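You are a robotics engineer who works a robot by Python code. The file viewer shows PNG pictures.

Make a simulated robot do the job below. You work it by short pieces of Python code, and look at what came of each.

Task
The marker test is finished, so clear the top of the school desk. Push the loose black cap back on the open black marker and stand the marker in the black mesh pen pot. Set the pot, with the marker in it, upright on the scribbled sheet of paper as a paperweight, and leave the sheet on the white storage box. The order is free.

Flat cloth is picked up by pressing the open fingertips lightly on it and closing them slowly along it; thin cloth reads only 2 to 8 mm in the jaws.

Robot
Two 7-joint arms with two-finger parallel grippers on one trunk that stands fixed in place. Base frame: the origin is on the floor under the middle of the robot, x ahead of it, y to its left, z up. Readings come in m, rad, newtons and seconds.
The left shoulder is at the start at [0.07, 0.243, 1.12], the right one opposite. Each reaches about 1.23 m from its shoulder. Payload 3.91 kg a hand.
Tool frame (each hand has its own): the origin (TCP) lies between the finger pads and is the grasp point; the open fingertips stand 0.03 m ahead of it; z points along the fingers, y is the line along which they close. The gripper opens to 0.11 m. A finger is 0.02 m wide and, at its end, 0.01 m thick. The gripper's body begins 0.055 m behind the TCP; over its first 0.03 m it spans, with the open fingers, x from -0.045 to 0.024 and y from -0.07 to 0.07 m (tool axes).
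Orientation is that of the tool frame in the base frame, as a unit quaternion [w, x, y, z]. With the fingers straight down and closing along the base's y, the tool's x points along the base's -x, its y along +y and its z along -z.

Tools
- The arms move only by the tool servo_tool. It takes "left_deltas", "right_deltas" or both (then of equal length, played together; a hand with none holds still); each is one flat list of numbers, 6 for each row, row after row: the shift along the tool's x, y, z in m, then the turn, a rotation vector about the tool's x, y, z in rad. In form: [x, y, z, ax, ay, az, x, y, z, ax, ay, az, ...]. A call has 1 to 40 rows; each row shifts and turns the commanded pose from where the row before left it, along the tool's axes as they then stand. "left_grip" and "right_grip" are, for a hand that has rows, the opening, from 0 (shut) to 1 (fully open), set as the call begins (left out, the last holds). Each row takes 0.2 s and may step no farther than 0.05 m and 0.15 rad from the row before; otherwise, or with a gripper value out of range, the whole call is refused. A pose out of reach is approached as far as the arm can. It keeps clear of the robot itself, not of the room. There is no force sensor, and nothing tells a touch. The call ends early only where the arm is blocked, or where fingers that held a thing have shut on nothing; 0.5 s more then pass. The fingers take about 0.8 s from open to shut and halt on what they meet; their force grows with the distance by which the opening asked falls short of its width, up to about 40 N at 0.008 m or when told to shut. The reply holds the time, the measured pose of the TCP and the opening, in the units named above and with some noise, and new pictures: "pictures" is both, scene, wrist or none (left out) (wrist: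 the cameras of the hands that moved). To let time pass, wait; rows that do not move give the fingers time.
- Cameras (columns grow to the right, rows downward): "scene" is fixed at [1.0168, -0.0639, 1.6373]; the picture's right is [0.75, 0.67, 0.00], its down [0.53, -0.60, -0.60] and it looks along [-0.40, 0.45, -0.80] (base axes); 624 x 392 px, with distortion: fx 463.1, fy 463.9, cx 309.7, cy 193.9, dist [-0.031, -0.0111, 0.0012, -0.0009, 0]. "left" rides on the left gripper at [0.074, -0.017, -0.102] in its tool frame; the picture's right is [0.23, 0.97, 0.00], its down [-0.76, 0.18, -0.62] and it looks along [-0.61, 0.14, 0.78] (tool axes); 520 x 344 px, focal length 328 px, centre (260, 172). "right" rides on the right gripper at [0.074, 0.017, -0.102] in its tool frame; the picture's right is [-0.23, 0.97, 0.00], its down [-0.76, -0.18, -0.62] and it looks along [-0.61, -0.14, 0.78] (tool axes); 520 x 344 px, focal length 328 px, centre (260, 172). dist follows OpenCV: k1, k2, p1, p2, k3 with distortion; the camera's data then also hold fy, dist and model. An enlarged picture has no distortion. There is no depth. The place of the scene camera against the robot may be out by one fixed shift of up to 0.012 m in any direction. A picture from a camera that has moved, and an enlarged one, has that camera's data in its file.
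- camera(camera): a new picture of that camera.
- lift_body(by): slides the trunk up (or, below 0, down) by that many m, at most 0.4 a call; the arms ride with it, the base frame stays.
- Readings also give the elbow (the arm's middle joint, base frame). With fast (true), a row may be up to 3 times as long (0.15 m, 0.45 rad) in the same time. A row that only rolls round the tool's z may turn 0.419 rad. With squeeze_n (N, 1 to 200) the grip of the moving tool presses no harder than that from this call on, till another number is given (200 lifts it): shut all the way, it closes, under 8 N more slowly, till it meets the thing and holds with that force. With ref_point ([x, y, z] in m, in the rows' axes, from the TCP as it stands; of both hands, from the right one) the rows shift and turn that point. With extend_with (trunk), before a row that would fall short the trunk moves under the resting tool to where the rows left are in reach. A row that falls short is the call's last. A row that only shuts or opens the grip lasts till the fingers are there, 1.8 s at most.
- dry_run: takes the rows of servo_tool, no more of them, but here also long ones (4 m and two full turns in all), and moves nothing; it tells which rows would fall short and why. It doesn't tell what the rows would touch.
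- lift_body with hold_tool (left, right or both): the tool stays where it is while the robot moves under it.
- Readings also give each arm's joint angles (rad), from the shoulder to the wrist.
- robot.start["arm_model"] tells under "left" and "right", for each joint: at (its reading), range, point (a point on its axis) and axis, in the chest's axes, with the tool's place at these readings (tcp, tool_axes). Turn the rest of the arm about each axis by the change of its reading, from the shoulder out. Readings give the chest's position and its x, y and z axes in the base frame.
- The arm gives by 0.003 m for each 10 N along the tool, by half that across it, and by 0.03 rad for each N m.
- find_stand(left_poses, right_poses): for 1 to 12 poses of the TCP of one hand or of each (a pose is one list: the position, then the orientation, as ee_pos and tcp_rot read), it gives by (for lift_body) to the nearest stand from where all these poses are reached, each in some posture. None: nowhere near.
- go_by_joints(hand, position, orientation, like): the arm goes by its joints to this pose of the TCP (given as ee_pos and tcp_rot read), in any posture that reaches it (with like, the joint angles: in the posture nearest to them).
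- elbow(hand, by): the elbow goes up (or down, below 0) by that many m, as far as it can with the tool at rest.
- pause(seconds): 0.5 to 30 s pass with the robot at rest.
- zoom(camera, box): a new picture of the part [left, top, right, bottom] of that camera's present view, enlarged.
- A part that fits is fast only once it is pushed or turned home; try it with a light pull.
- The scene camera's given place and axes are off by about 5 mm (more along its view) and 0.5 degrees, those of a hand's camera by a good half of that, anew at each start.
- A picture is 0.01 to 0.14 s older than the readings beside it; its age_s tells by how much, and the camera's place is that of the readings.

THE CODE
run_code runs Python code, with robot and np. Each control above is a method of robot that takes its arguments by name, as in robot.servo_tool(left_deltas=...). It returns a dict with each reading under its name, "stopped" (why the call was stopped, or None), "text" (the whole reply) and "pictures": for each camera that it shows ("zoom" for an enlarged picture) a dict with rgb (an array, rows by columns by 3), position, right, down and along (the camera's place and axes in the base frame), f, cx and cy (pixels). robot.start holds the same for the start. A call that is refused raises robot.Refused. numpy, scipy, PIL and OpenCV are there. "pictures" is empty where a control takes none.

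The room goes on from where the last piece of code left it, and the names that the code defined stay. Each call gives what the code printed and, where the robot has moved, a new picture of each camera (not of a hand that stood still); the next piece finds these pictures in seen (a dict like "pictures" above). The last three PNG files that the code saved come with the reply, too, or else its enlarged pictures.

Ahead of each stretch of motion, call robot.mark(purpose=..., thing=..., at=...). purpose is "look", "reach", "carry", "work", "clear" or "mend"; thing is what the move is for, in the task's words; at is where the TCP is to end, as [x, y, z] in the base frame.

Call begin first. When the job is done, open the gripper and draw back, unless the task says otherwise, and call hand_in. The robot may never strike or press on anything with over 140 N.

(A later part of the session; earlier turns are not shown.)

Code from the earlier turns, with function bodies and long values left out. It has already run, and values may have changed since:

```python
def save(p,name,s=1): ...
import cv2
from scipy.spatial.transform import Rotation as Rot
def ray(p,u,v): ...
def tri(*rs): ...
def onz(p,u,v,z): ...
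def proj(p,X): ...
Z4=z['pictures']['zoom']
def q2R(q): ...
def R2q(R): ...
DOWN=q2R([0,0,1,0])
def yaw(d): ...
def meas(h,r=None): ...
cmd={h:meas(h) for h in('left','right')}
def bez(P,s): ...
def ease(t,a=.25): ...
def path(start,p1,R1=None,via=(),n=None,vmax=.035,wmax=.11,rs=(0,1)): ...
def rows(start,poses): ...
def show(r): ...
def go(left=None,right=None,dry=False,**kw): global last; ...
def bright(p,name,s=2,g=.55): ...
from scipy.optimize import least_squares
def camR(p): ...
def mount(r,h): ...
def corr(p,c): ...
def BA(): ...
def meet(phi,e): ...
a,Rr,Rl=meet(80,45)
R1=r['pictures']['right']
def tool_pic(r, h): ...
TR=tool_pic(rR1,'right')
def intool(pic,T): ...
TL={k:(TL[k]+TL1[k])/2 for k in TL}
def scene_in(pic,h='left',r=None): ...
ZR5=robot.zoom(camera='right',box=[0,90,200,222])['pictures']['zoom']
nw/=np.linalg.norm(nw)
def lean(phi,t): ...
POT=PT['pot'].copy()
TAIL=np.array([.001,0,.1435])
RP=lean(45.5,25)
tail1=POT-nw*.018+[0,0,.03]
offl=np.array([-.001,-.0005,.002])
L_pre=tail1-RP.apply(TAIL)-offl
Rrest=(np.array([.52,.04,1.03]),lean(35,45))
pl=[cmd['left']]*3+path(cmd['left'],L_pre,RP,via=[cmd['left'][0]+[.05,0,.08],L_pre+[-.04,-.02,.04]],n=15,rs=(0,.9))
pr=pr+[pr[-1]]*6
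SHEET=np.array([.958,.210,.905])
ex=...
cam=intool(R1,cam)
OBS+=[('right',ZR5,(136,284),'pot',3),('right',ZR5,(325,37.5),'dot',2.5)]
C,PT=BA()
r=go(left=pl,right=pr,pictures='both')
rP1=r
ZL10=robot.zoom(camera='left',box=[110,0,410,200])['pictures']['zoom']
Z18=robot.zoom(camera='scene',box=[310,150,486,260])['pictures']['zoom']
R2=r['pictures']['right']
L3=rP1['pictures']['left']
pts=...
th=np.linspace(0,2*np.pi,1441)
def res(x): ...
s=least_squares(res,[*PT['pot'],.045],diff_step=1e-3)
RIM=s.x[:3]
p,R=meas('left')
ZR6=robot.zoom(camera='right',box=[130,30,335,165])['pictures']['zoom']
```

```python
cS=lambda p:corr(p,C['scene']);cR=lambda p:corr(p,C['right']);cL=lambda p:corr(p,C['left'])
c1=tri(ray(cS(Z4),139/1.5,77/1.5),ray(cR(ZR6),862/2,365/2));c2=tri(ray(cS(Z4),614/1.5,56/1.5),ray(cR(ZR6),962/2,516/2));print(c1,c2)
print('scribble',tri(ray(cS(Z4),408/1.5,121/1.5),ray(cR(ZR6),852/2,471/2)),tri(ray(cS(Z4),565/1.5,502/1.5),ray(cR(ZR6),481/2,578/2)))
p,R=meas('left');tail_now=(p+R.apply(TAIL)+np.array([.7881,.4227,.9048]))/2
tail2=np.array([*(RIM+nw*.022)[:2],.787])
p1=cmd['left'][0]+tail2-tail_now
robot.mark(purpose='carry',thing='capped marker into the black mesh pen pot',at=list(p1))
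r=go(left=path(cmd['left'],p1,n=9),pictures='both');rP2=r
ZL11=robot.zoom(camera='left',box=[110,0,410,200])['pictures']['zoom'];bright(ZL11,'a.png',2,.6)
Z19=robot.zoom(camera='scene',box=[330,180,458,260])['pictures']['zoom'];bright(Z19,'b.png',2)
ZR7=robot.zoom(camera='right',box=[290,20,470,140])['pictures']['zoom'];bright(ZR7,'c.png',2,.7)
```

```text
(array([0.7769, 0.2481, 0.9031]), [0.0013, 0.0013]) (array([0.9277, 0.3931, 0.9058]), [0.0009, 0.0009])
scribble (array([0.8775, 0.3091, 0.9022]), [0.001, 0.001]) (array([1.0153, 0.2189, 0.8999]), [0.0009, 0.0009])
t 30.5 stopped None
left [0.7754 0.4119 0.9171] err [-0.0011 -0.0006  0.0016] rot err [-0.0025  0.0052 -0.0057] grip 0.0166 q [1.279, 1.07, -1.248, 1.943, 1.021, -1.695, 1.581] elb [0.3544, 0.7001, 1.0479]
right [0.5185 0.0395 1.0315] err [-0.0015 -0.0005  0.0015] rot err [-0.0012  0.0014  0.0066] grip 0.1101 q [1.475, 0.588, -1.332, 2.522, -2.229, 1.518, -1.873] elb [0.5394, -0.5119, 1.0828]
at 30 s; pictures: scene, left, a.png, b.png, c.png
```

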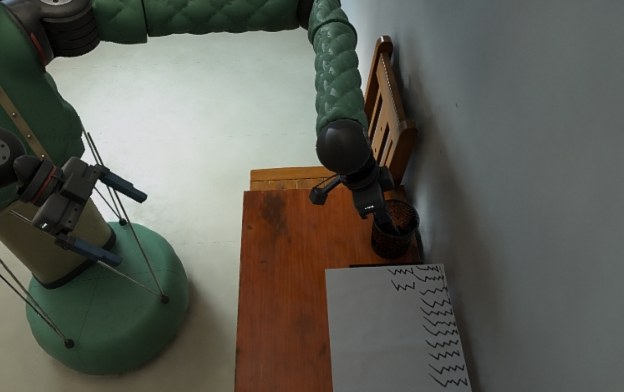

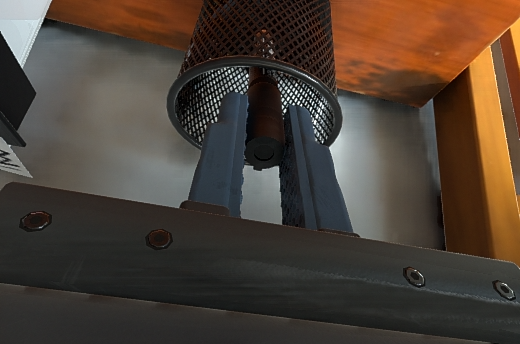

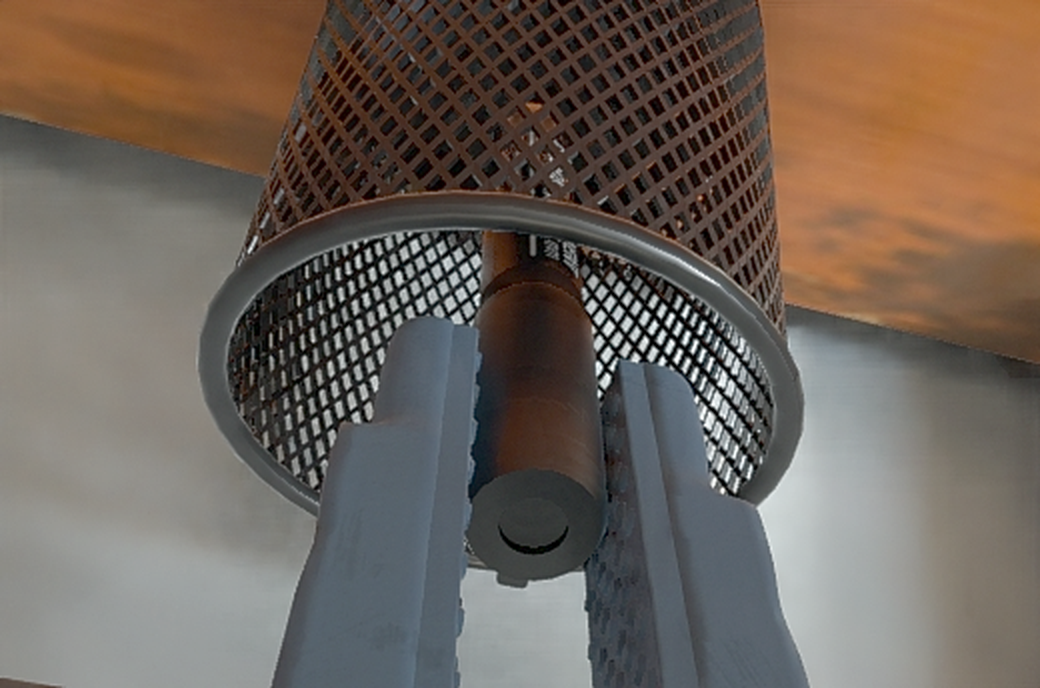

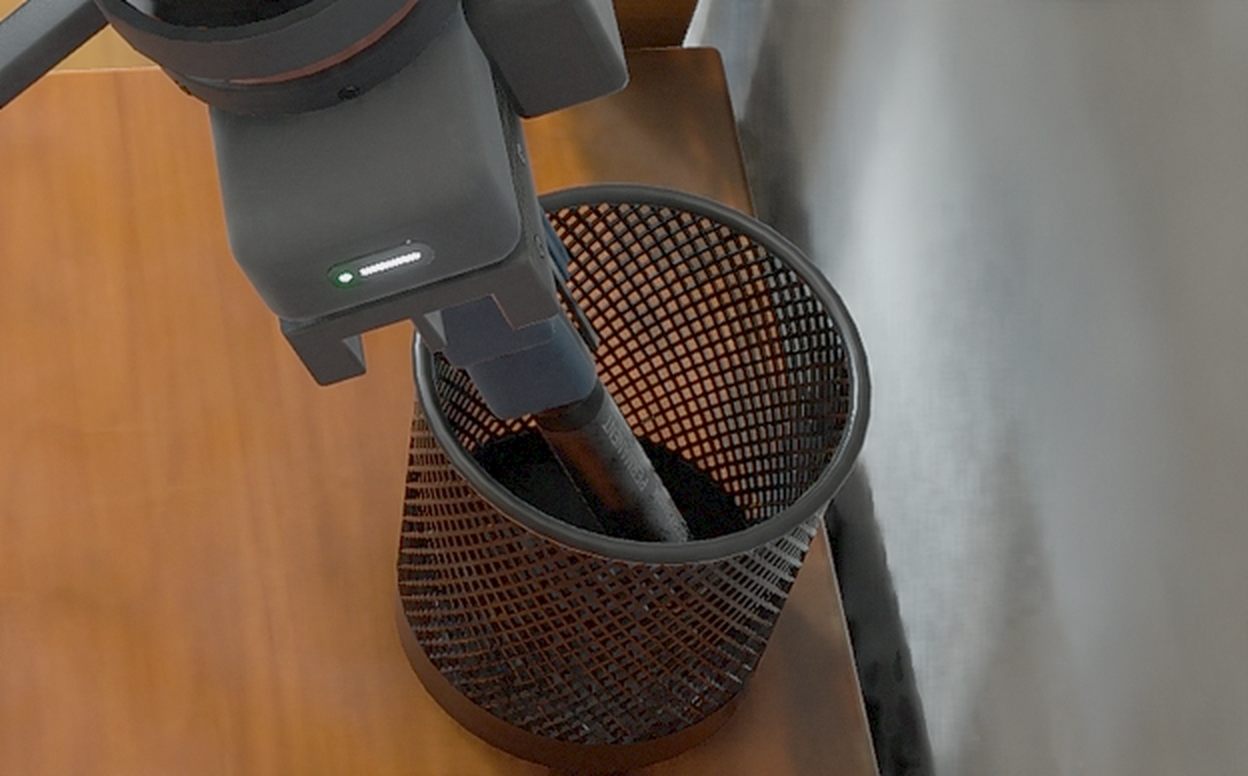

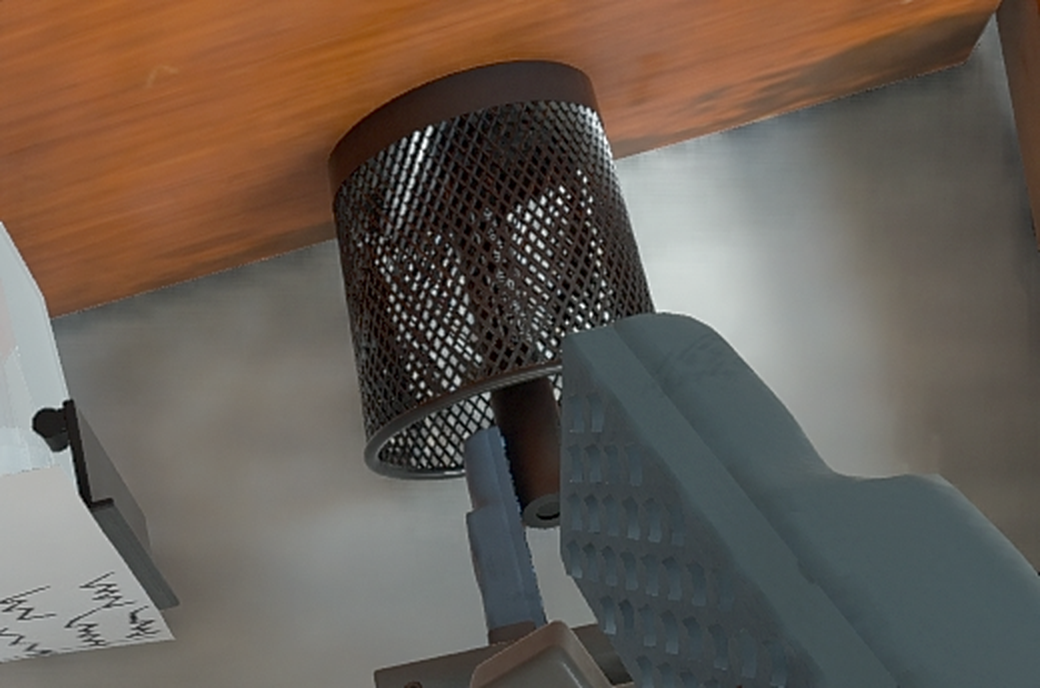

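```python
p,R=meas('left')
def hand_cam(pic,T,p,R): return intool(pic,{k:(p+R.apply(T[k]) if k=='position' else R.apply(T[k])) for k in T})
pts=[(hand_cam(ZL11,TL,p,R),np.array([(197,355),(803,410),(460,191),(237,455),(700,254),(760,503),(315,515),(300,226),(590,571)])/2),
(cS(Z19),np.array([(620,184),(871,390),(660,563),(413,360)])/2)]
s=least_squares(res,[*RIM,.045],diff_step=1e-3);print(s.x,s.fun);RIM2=s.x[:3]
low=(p+R.apply([.01,0,.0305]))[2];print(low)
assert low>RIM2[2]+.004
robot.mark(purpose='clear',thing='marker, let go in the pen pot',at=list(p))
r=go(left=[cmd['left']],left_grip=1,pictures='both');rP3=r
ZL12=robot.zoom(camera='left',box=[110,0,410,200])['pictures']['zoom'];bright(ZL12,'a.png',2,.6)
Z20=robot.zoom(camera='scene',box=[330,180,458,260])['pictures']['zoom'];bright(Z20,'b.png',2)
```

```text
[0.8015 0.437  0.8761 0.0446] [ 0.0006 -0.0003  0.0003  0.0002  0.0003 -0.0003 -0.0004  0.0001 -0.0004
  0.0007  0.0003 -0.0011 -0.0003]
0.8852110966100526
t 31.4 stopped None
left [0.7752 0.412  0.9171] err [-0.0013 -0.0005  0.0016] rot err [ 0.0035  0.001  -0.0046] grip 0.1097 q [1.279, 1.07, -1.248, 1.944, 1.016, -1.695, 1.581] elb [0.3544, 0.7001, 1.0479]
right [0.5185 0.0396 1.0315] err [-0.0015 -0.0004  0.0015] rot err [-0.0012  0.0014  0.0066] grip 0.1101 q [1.475, 0.588, -1.332, 2.522, -2.229, 1.518, -1.873] elb [0.5394, -0.5119, 1.0828]
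at 31 s; pictures: scene, left, a.png, b.png
```

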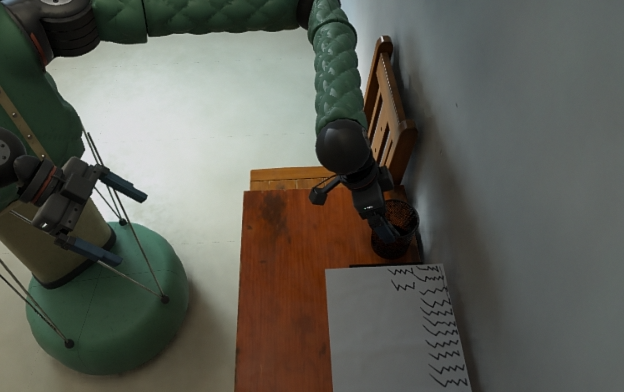

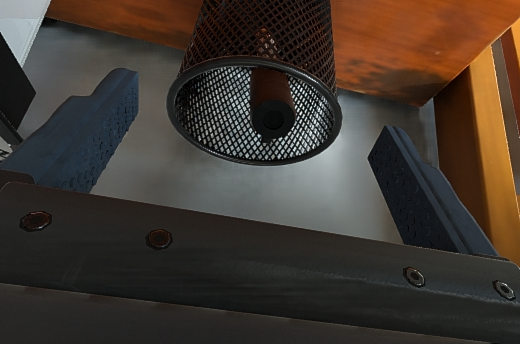

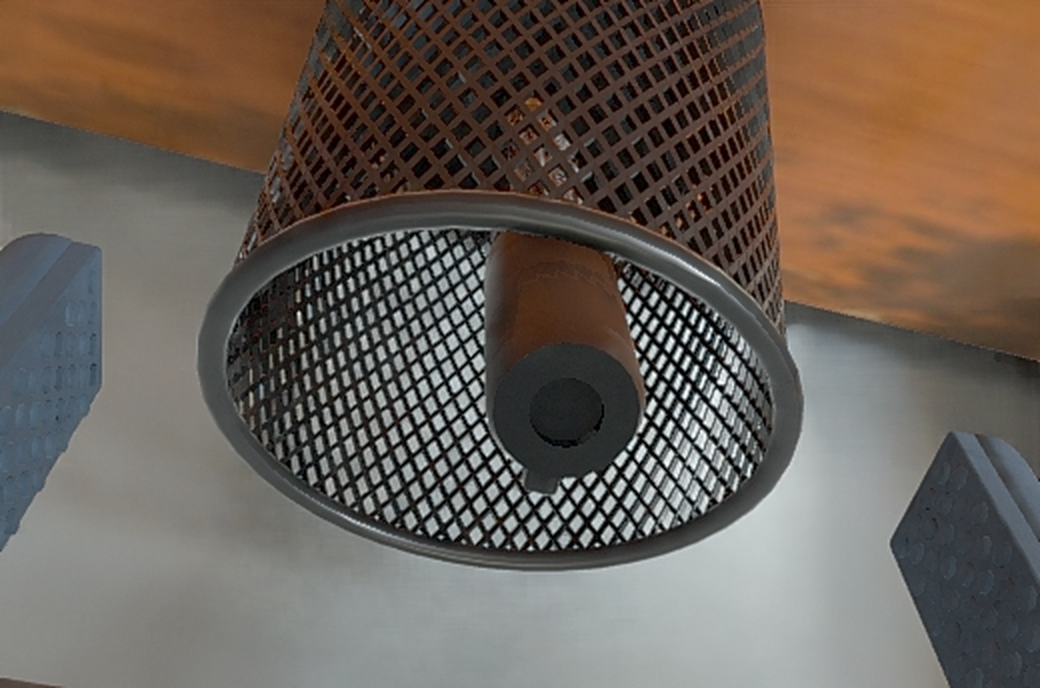

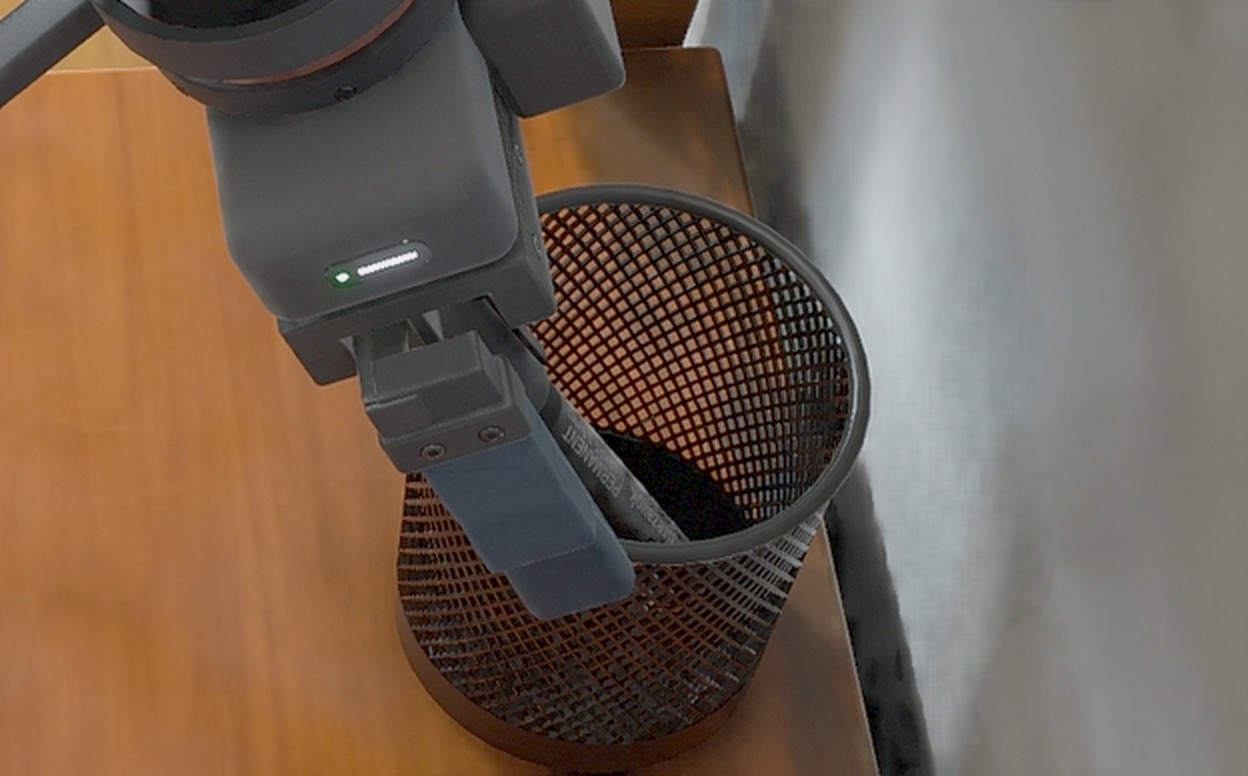

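```python
RG=lean(45.5,10)
off=meas('left')[0]-cmd['left'][0]
g=RIM2-RG.apply([0,0,.003])
robot.mark(purpose='reach',thing='black mesh pen pot',at=list(g))
r=go(left=path(cmd['left'],g-off,RG,via=[g-off+[0,0,.03]-nw*.008],n=7),pictures='both');rP4=r
print(meas('left')[0]-g)
Z21=robot.zoom(camera='scene',box=[330,180,458,260])['pictures']['zoom'];bright(Z21,'b.png',2)
bright(r['pictures']['left'],'a.png',2,.7)
```

```text
t 33.2 stopped None
left [0.8015 0.4353 0.8809] err [-0.0009 -0.0018  0.0034] rot err [ 0.0023  0.0018 -0.0023] grip 0.1097 q [1.232, 1.045, -1.204, 1.761, 1.239, -1.649, 1.452] elb [0.3602, 0.6918, 1.0321]
right [0.5184 0.0396 1.0316] err [-0.0016 -0.0004  0.0016] rot err [-0.0012  0.0014  0.0066] grip 0.1101 q [1.475, 0.588, -1.332, 2.524, -2.229, 1.518, -1.873] elb [0.5394, -0.5119, 1.0828]
[ 0.0004 -0.0013  0.0018]
at 33 s; pictures: scene, left, b.png, a.png
```

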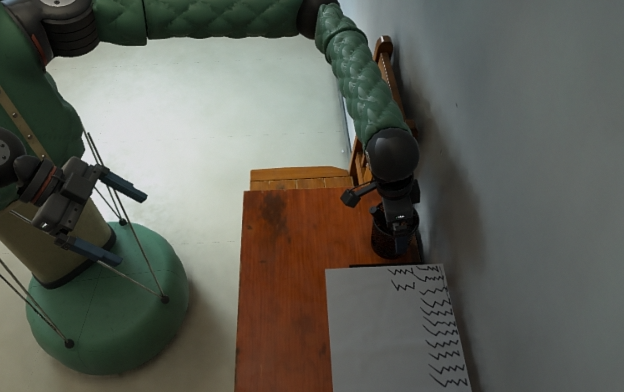

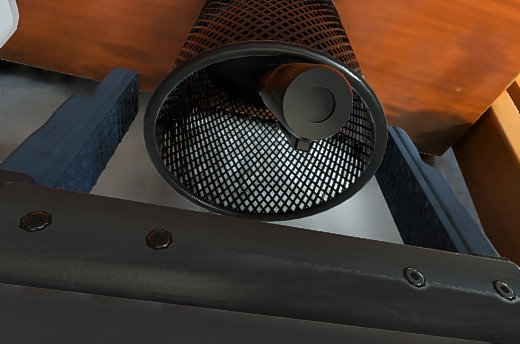

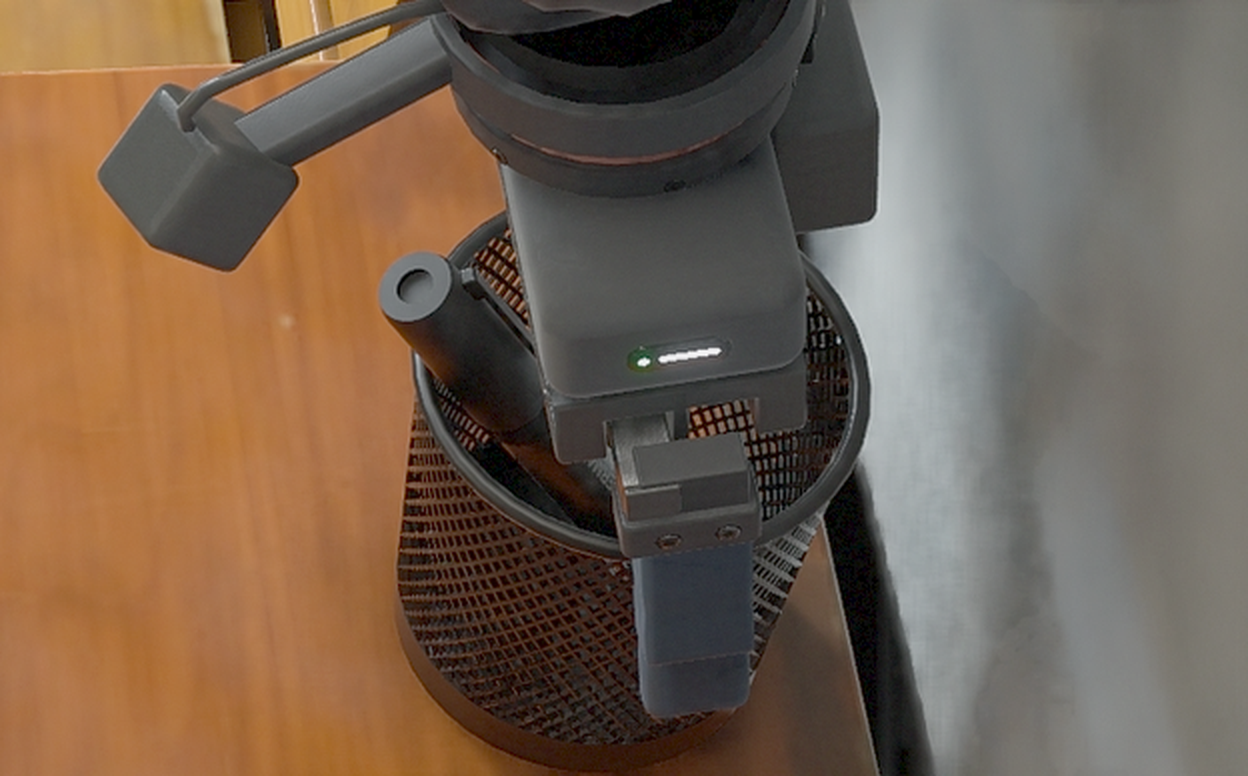

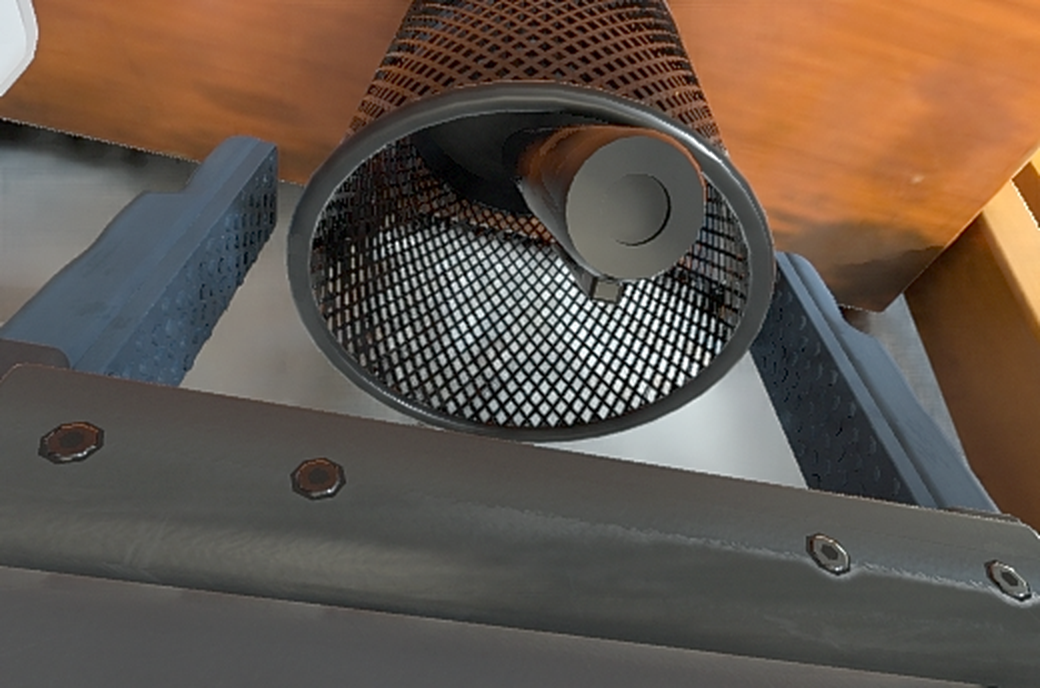

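```python
r=go(left=[cmd['left']],left_grip=0,squeeze_n=18,pictures='both');rP5=r
bright(r['pictures']['left'],'a.png',2,.7)
GR=(cmd['left'][0].copy(),cmd['left'][1]);GRm=meas('left')[0]
e1=c2[0]-c1[0];e1[2]=0;print(np.linalg.norm(e1));e1/=np.linalg.norm(e1);e2=np.array([e1[1],-e1[0],0])
SC=(c1[0]+c2[0])/2+e2*.142;SC[2]=.901;print(SC)
D=SC-np.array([RIM2[0],RIM2[1],.780])
pre=GR[0]+D+[0,0,.018]
pl=path(cmd['left'],pre,via=[GR[0]+[0,0,.19],GR[0]+[0,0,.20]-nw*.03,pre+[0,0,.05]],n=20)
for q,Q in pl:
    b=np.array([RIM2[0],RIM2[1],.780])+q-GR[0];print(round((b-c2[0])@e2+.047,3),round(b[2],3),end=' | ')
print(np.linalg.norm(np.array(rows(cmd['left'],pl)).reshape(-1,2,3),axis=2)[:,0])
go(left=pl,dry=True)
```

```text
t 34.8 stopped None
left [0.8018 0.4354 0.8809] err [-0.0006 -0.0017  0.0034] rot err [-0.0003  0.0029 -0.0024] grip 0.0897 q [1.232, 1.045, -1.203, 1.761, 1.241, -1.648, 1.452] elb [0.3602, 0.6918, 1.0321]
right [0.5185 0.0397 1.0315] err [-0.0015 -0.0003  0.0015] rot err [-0.0012  0.0014  0.0066] grip 0.1101 q [1.475, 0.588, -1.332, 2.524, -2.229, 1.518, -1.873] elb [0.5394, -0.5119, 1.0828]
0.20915200722879423
[0.9507 0.2183 0.901 ]
-0.072 0.785 | -0.072 0.8 | -0.072 0.822 | -0.071 0.85 | -0.068 0.879 | -0.061 0.906 | -0.05 0.927 | -0.034 0.942 | -0.014 0.952 | 0.01 0.958 | 0.038 0.961 | 0.067 0.961 | 0.098 0.958 | 0.128 0.953 | 0.155 0.946 | 0.174 0.938 | 0.184 0.93 | 0.188 0.924 | 0.189 0.92 | 0.189 0.919 | [0.005  0.0145 0.0223 0.0277 0.0302 0.0277 0.0236 0.0221 0.0231 0.0255
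 0.0281 0.0302 0.0311 0.0304 0.0276 0.0208 0.0127 0.0073 0.004  0.0013]
every row is in reach
at 35 s; pictures: scene, left, a.png
```

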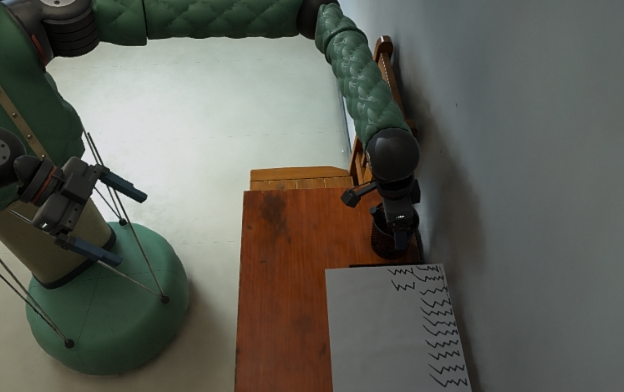

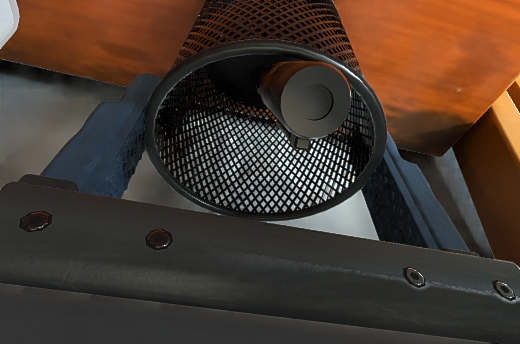

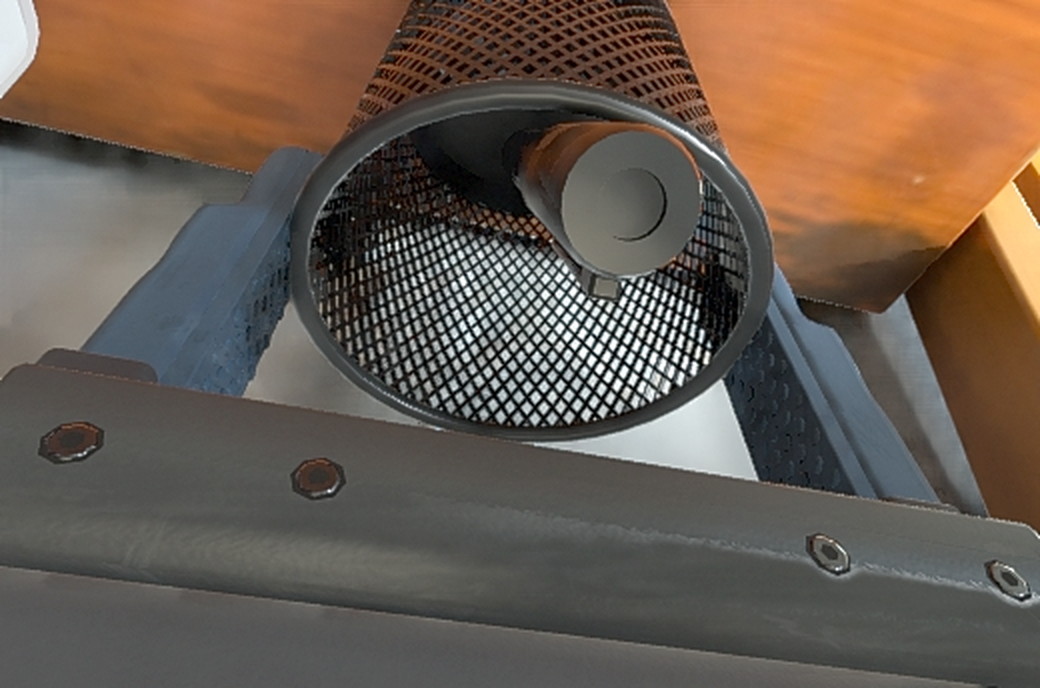

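```python
robot.mark(purpose='carry',thing='pen pot with the marker, onto the scribbled sheet',at=list(GRm+D))
r=go(left=pl,pictures='both');rP6=r
print(meas('left')[0]-GRm-D)
ZR8=robot.zoom(camera='right',box=[130,80,335,216])['pictures']['zoom'];bright(ZR8,'c.png',2,.9)
Z22=robot.zoom(camera='scene',box=[290,250,516,392])['pictures']['zoom'];bright(Z22,'b.png',2,.7)
bright(r['pictures']['left'],'a.png',2,.7)
```

```text
t 39.1 stopped None
left [0.951  0.2167 1.0165] err [-0.0006 -0.0017  0.    ] rot err [-0.0003  0.0029 -0.0024] grip 0.0897 q [1.55, 0.583, -1.349, 1.37, 1.326, -1.765, 1.534] elb [0.5408, 0.5079, 1.1194]
right [0.5186 0.0392 1.0315] err [-0.0014 -0.0008  0.0015] rot err [-0.0005  0.0016  0.0048] grip 0.1101 q [1.471, 0.583, -1.33, 2.525, -2.232, 1.527, -1.871] elb [0.5408, -0.511, 1.0791]
[-0.      0.      0.0146]
at 39 s; pictures: scene, left, c.png, b.png, a.png
```

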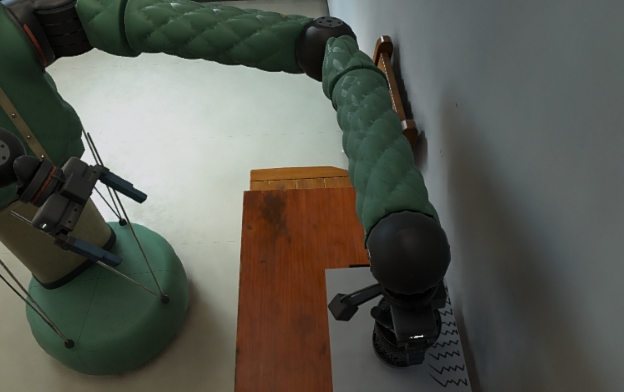

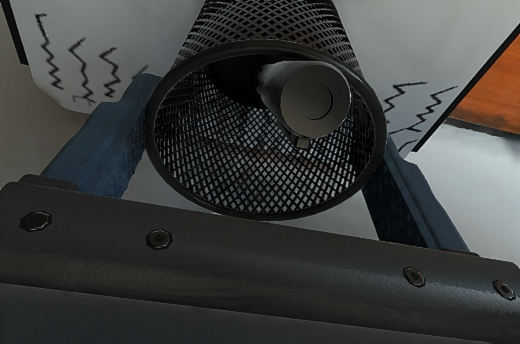

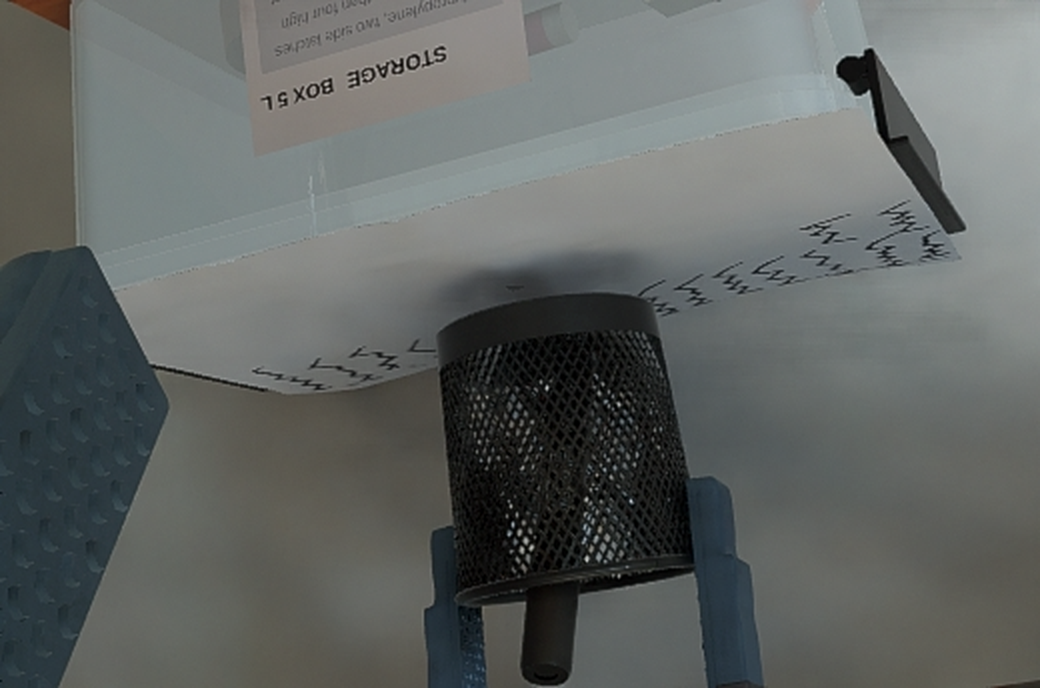

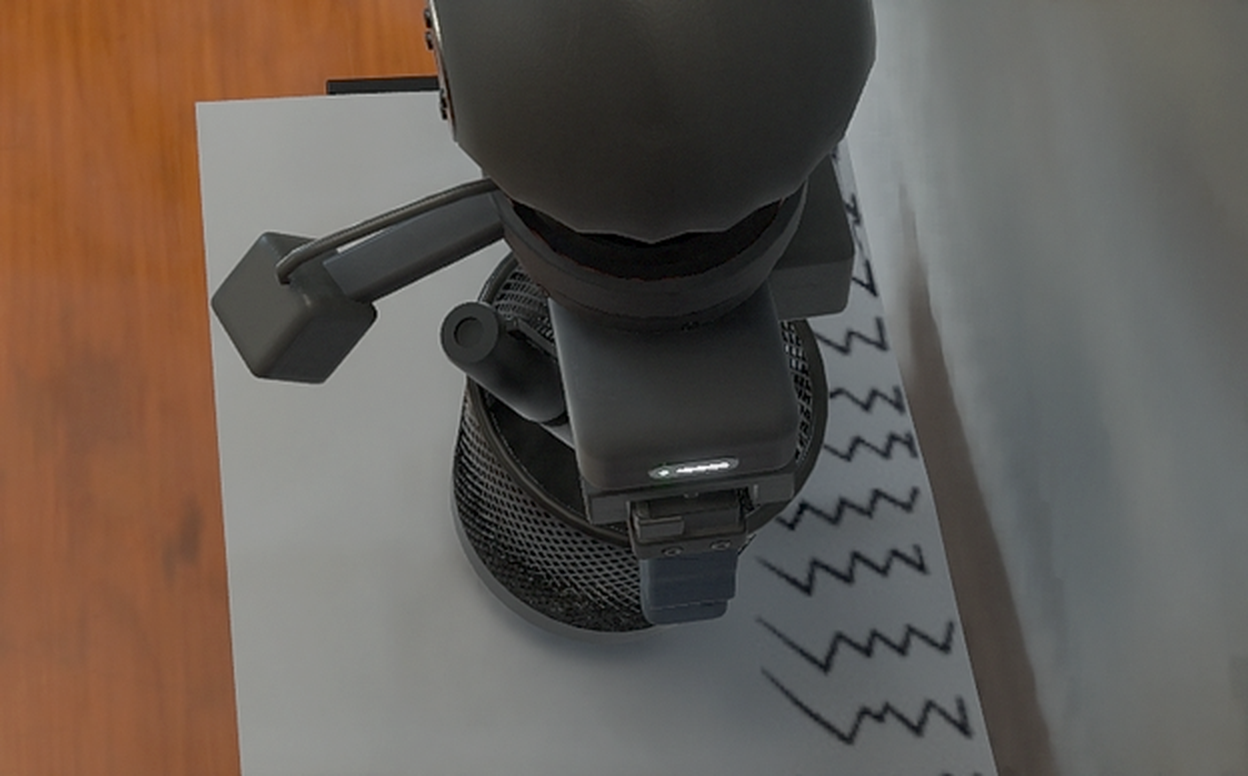

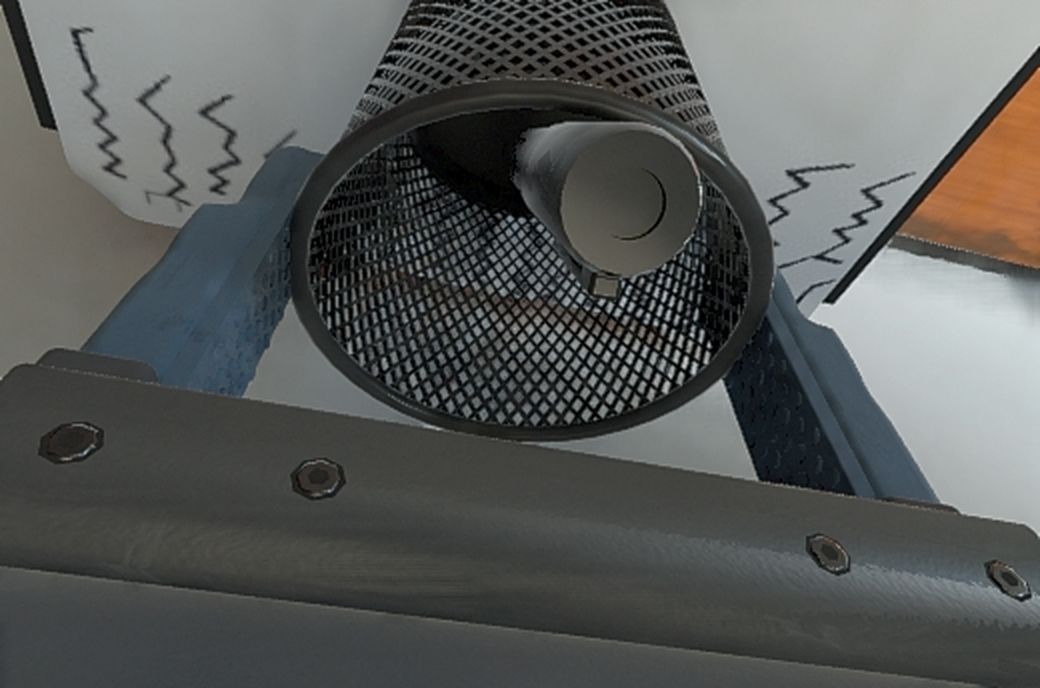

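```python
z0=meas('left')[0][2]
r=go(left=path(cmd['left'],cmd['left'][0]+[0,0,-.018],n=5),pictures='both');rP7=r
print(meas('left')[0][2]-z0,meas('left')[0]-GRm-D)
ZR9=robot.zoom(camera='right',box=[130,80,335,216])['pictures']['zoom'];bright(ZR9,'c.png',2,.9)
Z23=robot.zoom(camera='scene',box=[290,250,516,392])['pictures']['zoom'];bright(Z23,'b.png',2,.7)
bright(r['pictures']['left'],'a.png',2,.7)
```

```text
t 40.4 stopped None
left [0.9516 0.2177 0.9997] err [-0.     -0.0007  0.0012] rot err [-0.0003  0.0029 -0.0024] grip 0.0897 q [1.529, 0.586, -1.351, 1.375, 1.316, -1.749, 1.538] elb [0.5398, 0.51, 1.1076]
right [0.5186 0.0391 1.0315] err [-0.0014 -0.0009  0.0015] rot err [-0.0005  0.0016  0.0048] grip 0.1101 q [1.471, 0.583, -1.33, 2.525, -2.232, 1.527, -1.871] elb [0.5408, -0.511, 1.0791]
-0.016799999999999926 [ 0.0006  0.001  -0.0022]
at 40 s; pictures: scene, left, c.png, b.png, a.png
```

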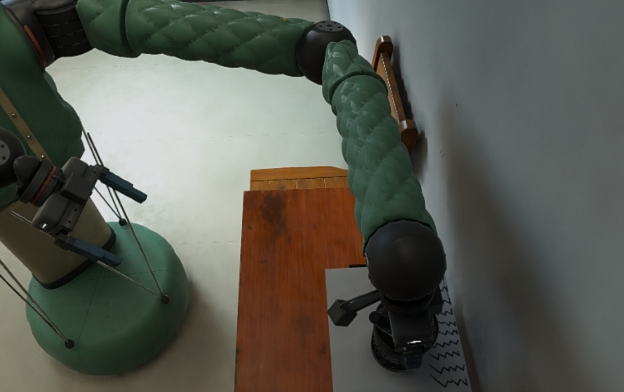

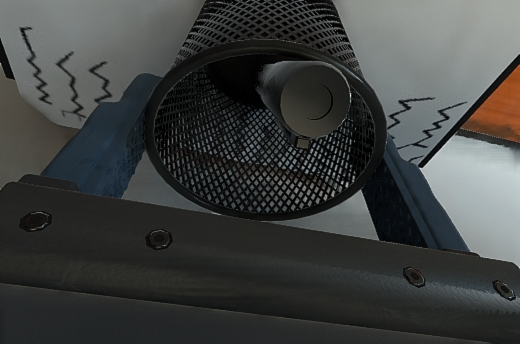

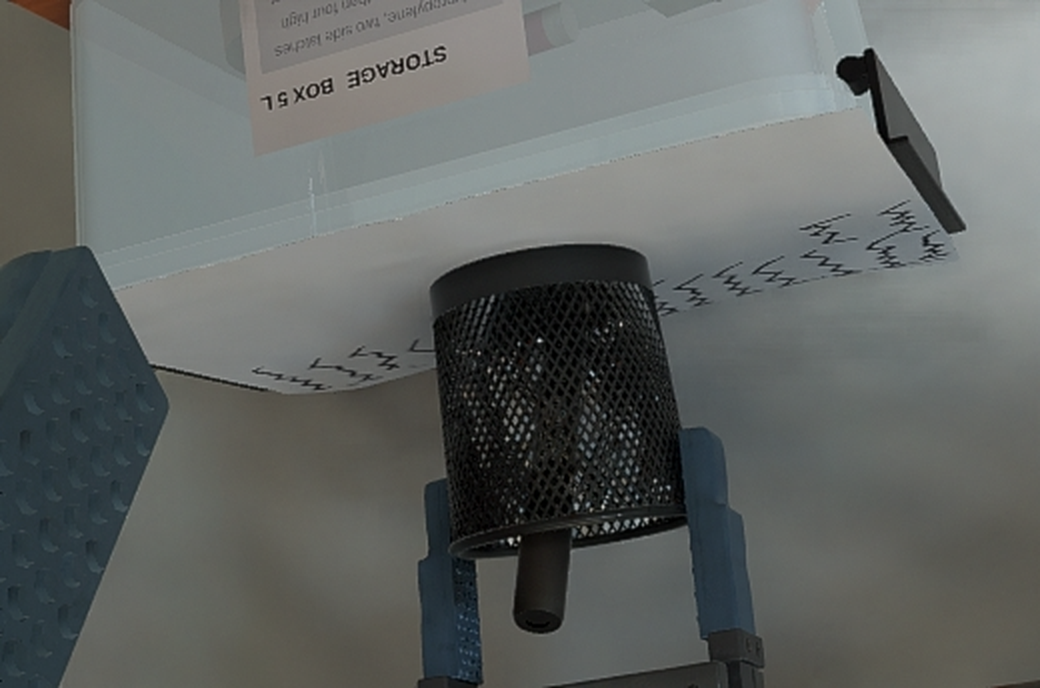

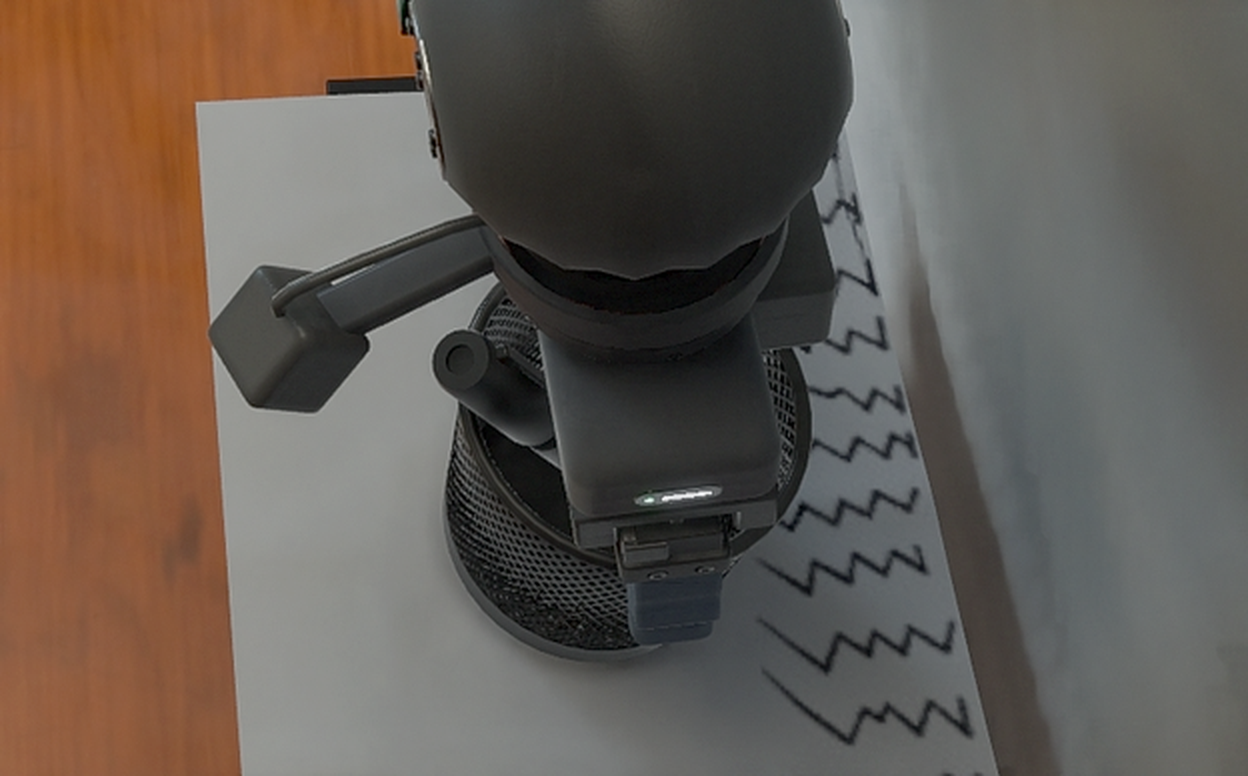

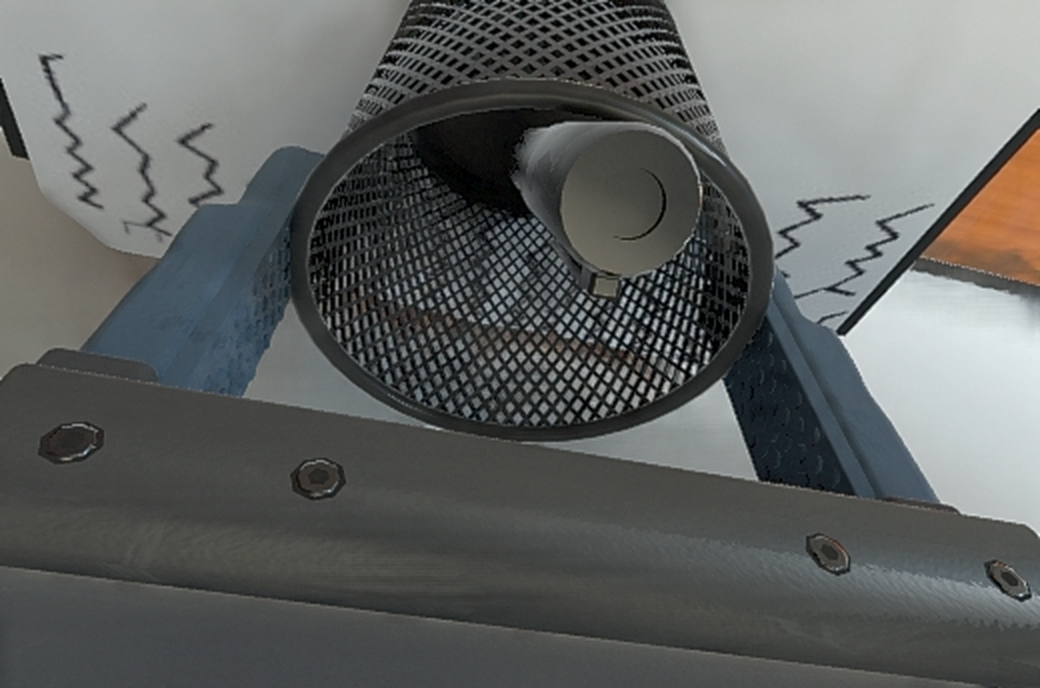

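```python
P0=cmd['left'][0]
end=P0+[-.14,.04,.13]
pl=path(cmd['left'],end,lean(45.5,14),via=[P0+[0,0,.10],P0+[0,0,.14]],n=12,rs=(.4,1))
print([np.round(q-P0,3).tolist() for q,Q in pl])
d=go(left=pl,dry=True)
assert 'every row' in d['text']
robot.mark(purpose='clear',thing='pen pot on the sheet',at=list(end))
r=go(left=[cmd['left']],left_grip=1)
assert r['left_grip_width']>.105
r=go(left=pl,pictures='both')
ZR10=robot.zoom(camera='right',box=[110,25,400,216])['pictures']['zoom'];bright(ZR10,'c.png',2,.9)
Z24=robot.zoom(camera='scene',box=[290,250,516,392])['pictures']['zoom'];bright(Z24,'b.png',2,.7)
Z25=robot.zoom(camera='scene',box=[350,295,460,375])['pictures']['zoom'];bright(Z25,'a.png',2,.5)
```

```text
[[-0.0, 0.0, 0.005], [-0.0, 0.0, 0.021], [-0.001, 0.0, 0.045], [-0.003, 0.001, 0.07], [-0.008, 0.002, 0.09], [-0.017, 0.005, 0.106], [-0.032, 0.009, 0.118], [-0.053, 0.015, 0.127], [-0.081, 0.023, 0.131], [-0.111, 0.032, 0.131], [-0.132, 0.038, 0.131], [-0.14, 0.04, 0.13]]
every row is in reach
t 41.1 stopped None
left [0.9503 0.218  0.9996] err [-0.0013 -0.0004  0.0011] rot err [-0.0003  0.0029 -0.0024] grip 0.1099 q [1.529, 0.586, -1.351, 1.377, 1.316, -1.749, 1.538] elb [0.5398, 0.51, 1.1076]
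right [0.5185 0.0391 1.0315] err [-0.0015 -0.0009  0.0015] rot err [-0.0005  0.0016  0.0048] grip 0.1101 q [1.471, 0.583, -1.33, 2.524, -2.232, 1.527, -1.871] elb [0.5408, -0.511, 1.0791]
t 44.1 stopped None
left [0.8104 0.2571 1.1304] err [-0.0012 -0.0013  0.0019] rot err [-0.0054  0.0031 -0.0041] grip 0.1099 q [1.805, 0.803, -1.503, 1.747, 1.525, -1.806, 1.707] elb [0.4596, 0.6057, 1.2135]
right [0.5186 0.0398 1.0314] err [-0.0014 -0.0002  0.0014] rot err [-0.0012  0.0014  0.0066] grip 0.1101 q [1.468, 0.583, -1.332, 2.524, -2.234, 1.524, -1.873] elb [0.5408, -0.511, 1.0791]
at 44 s; pictures: scene, left, c.png, b.png, a.png
```

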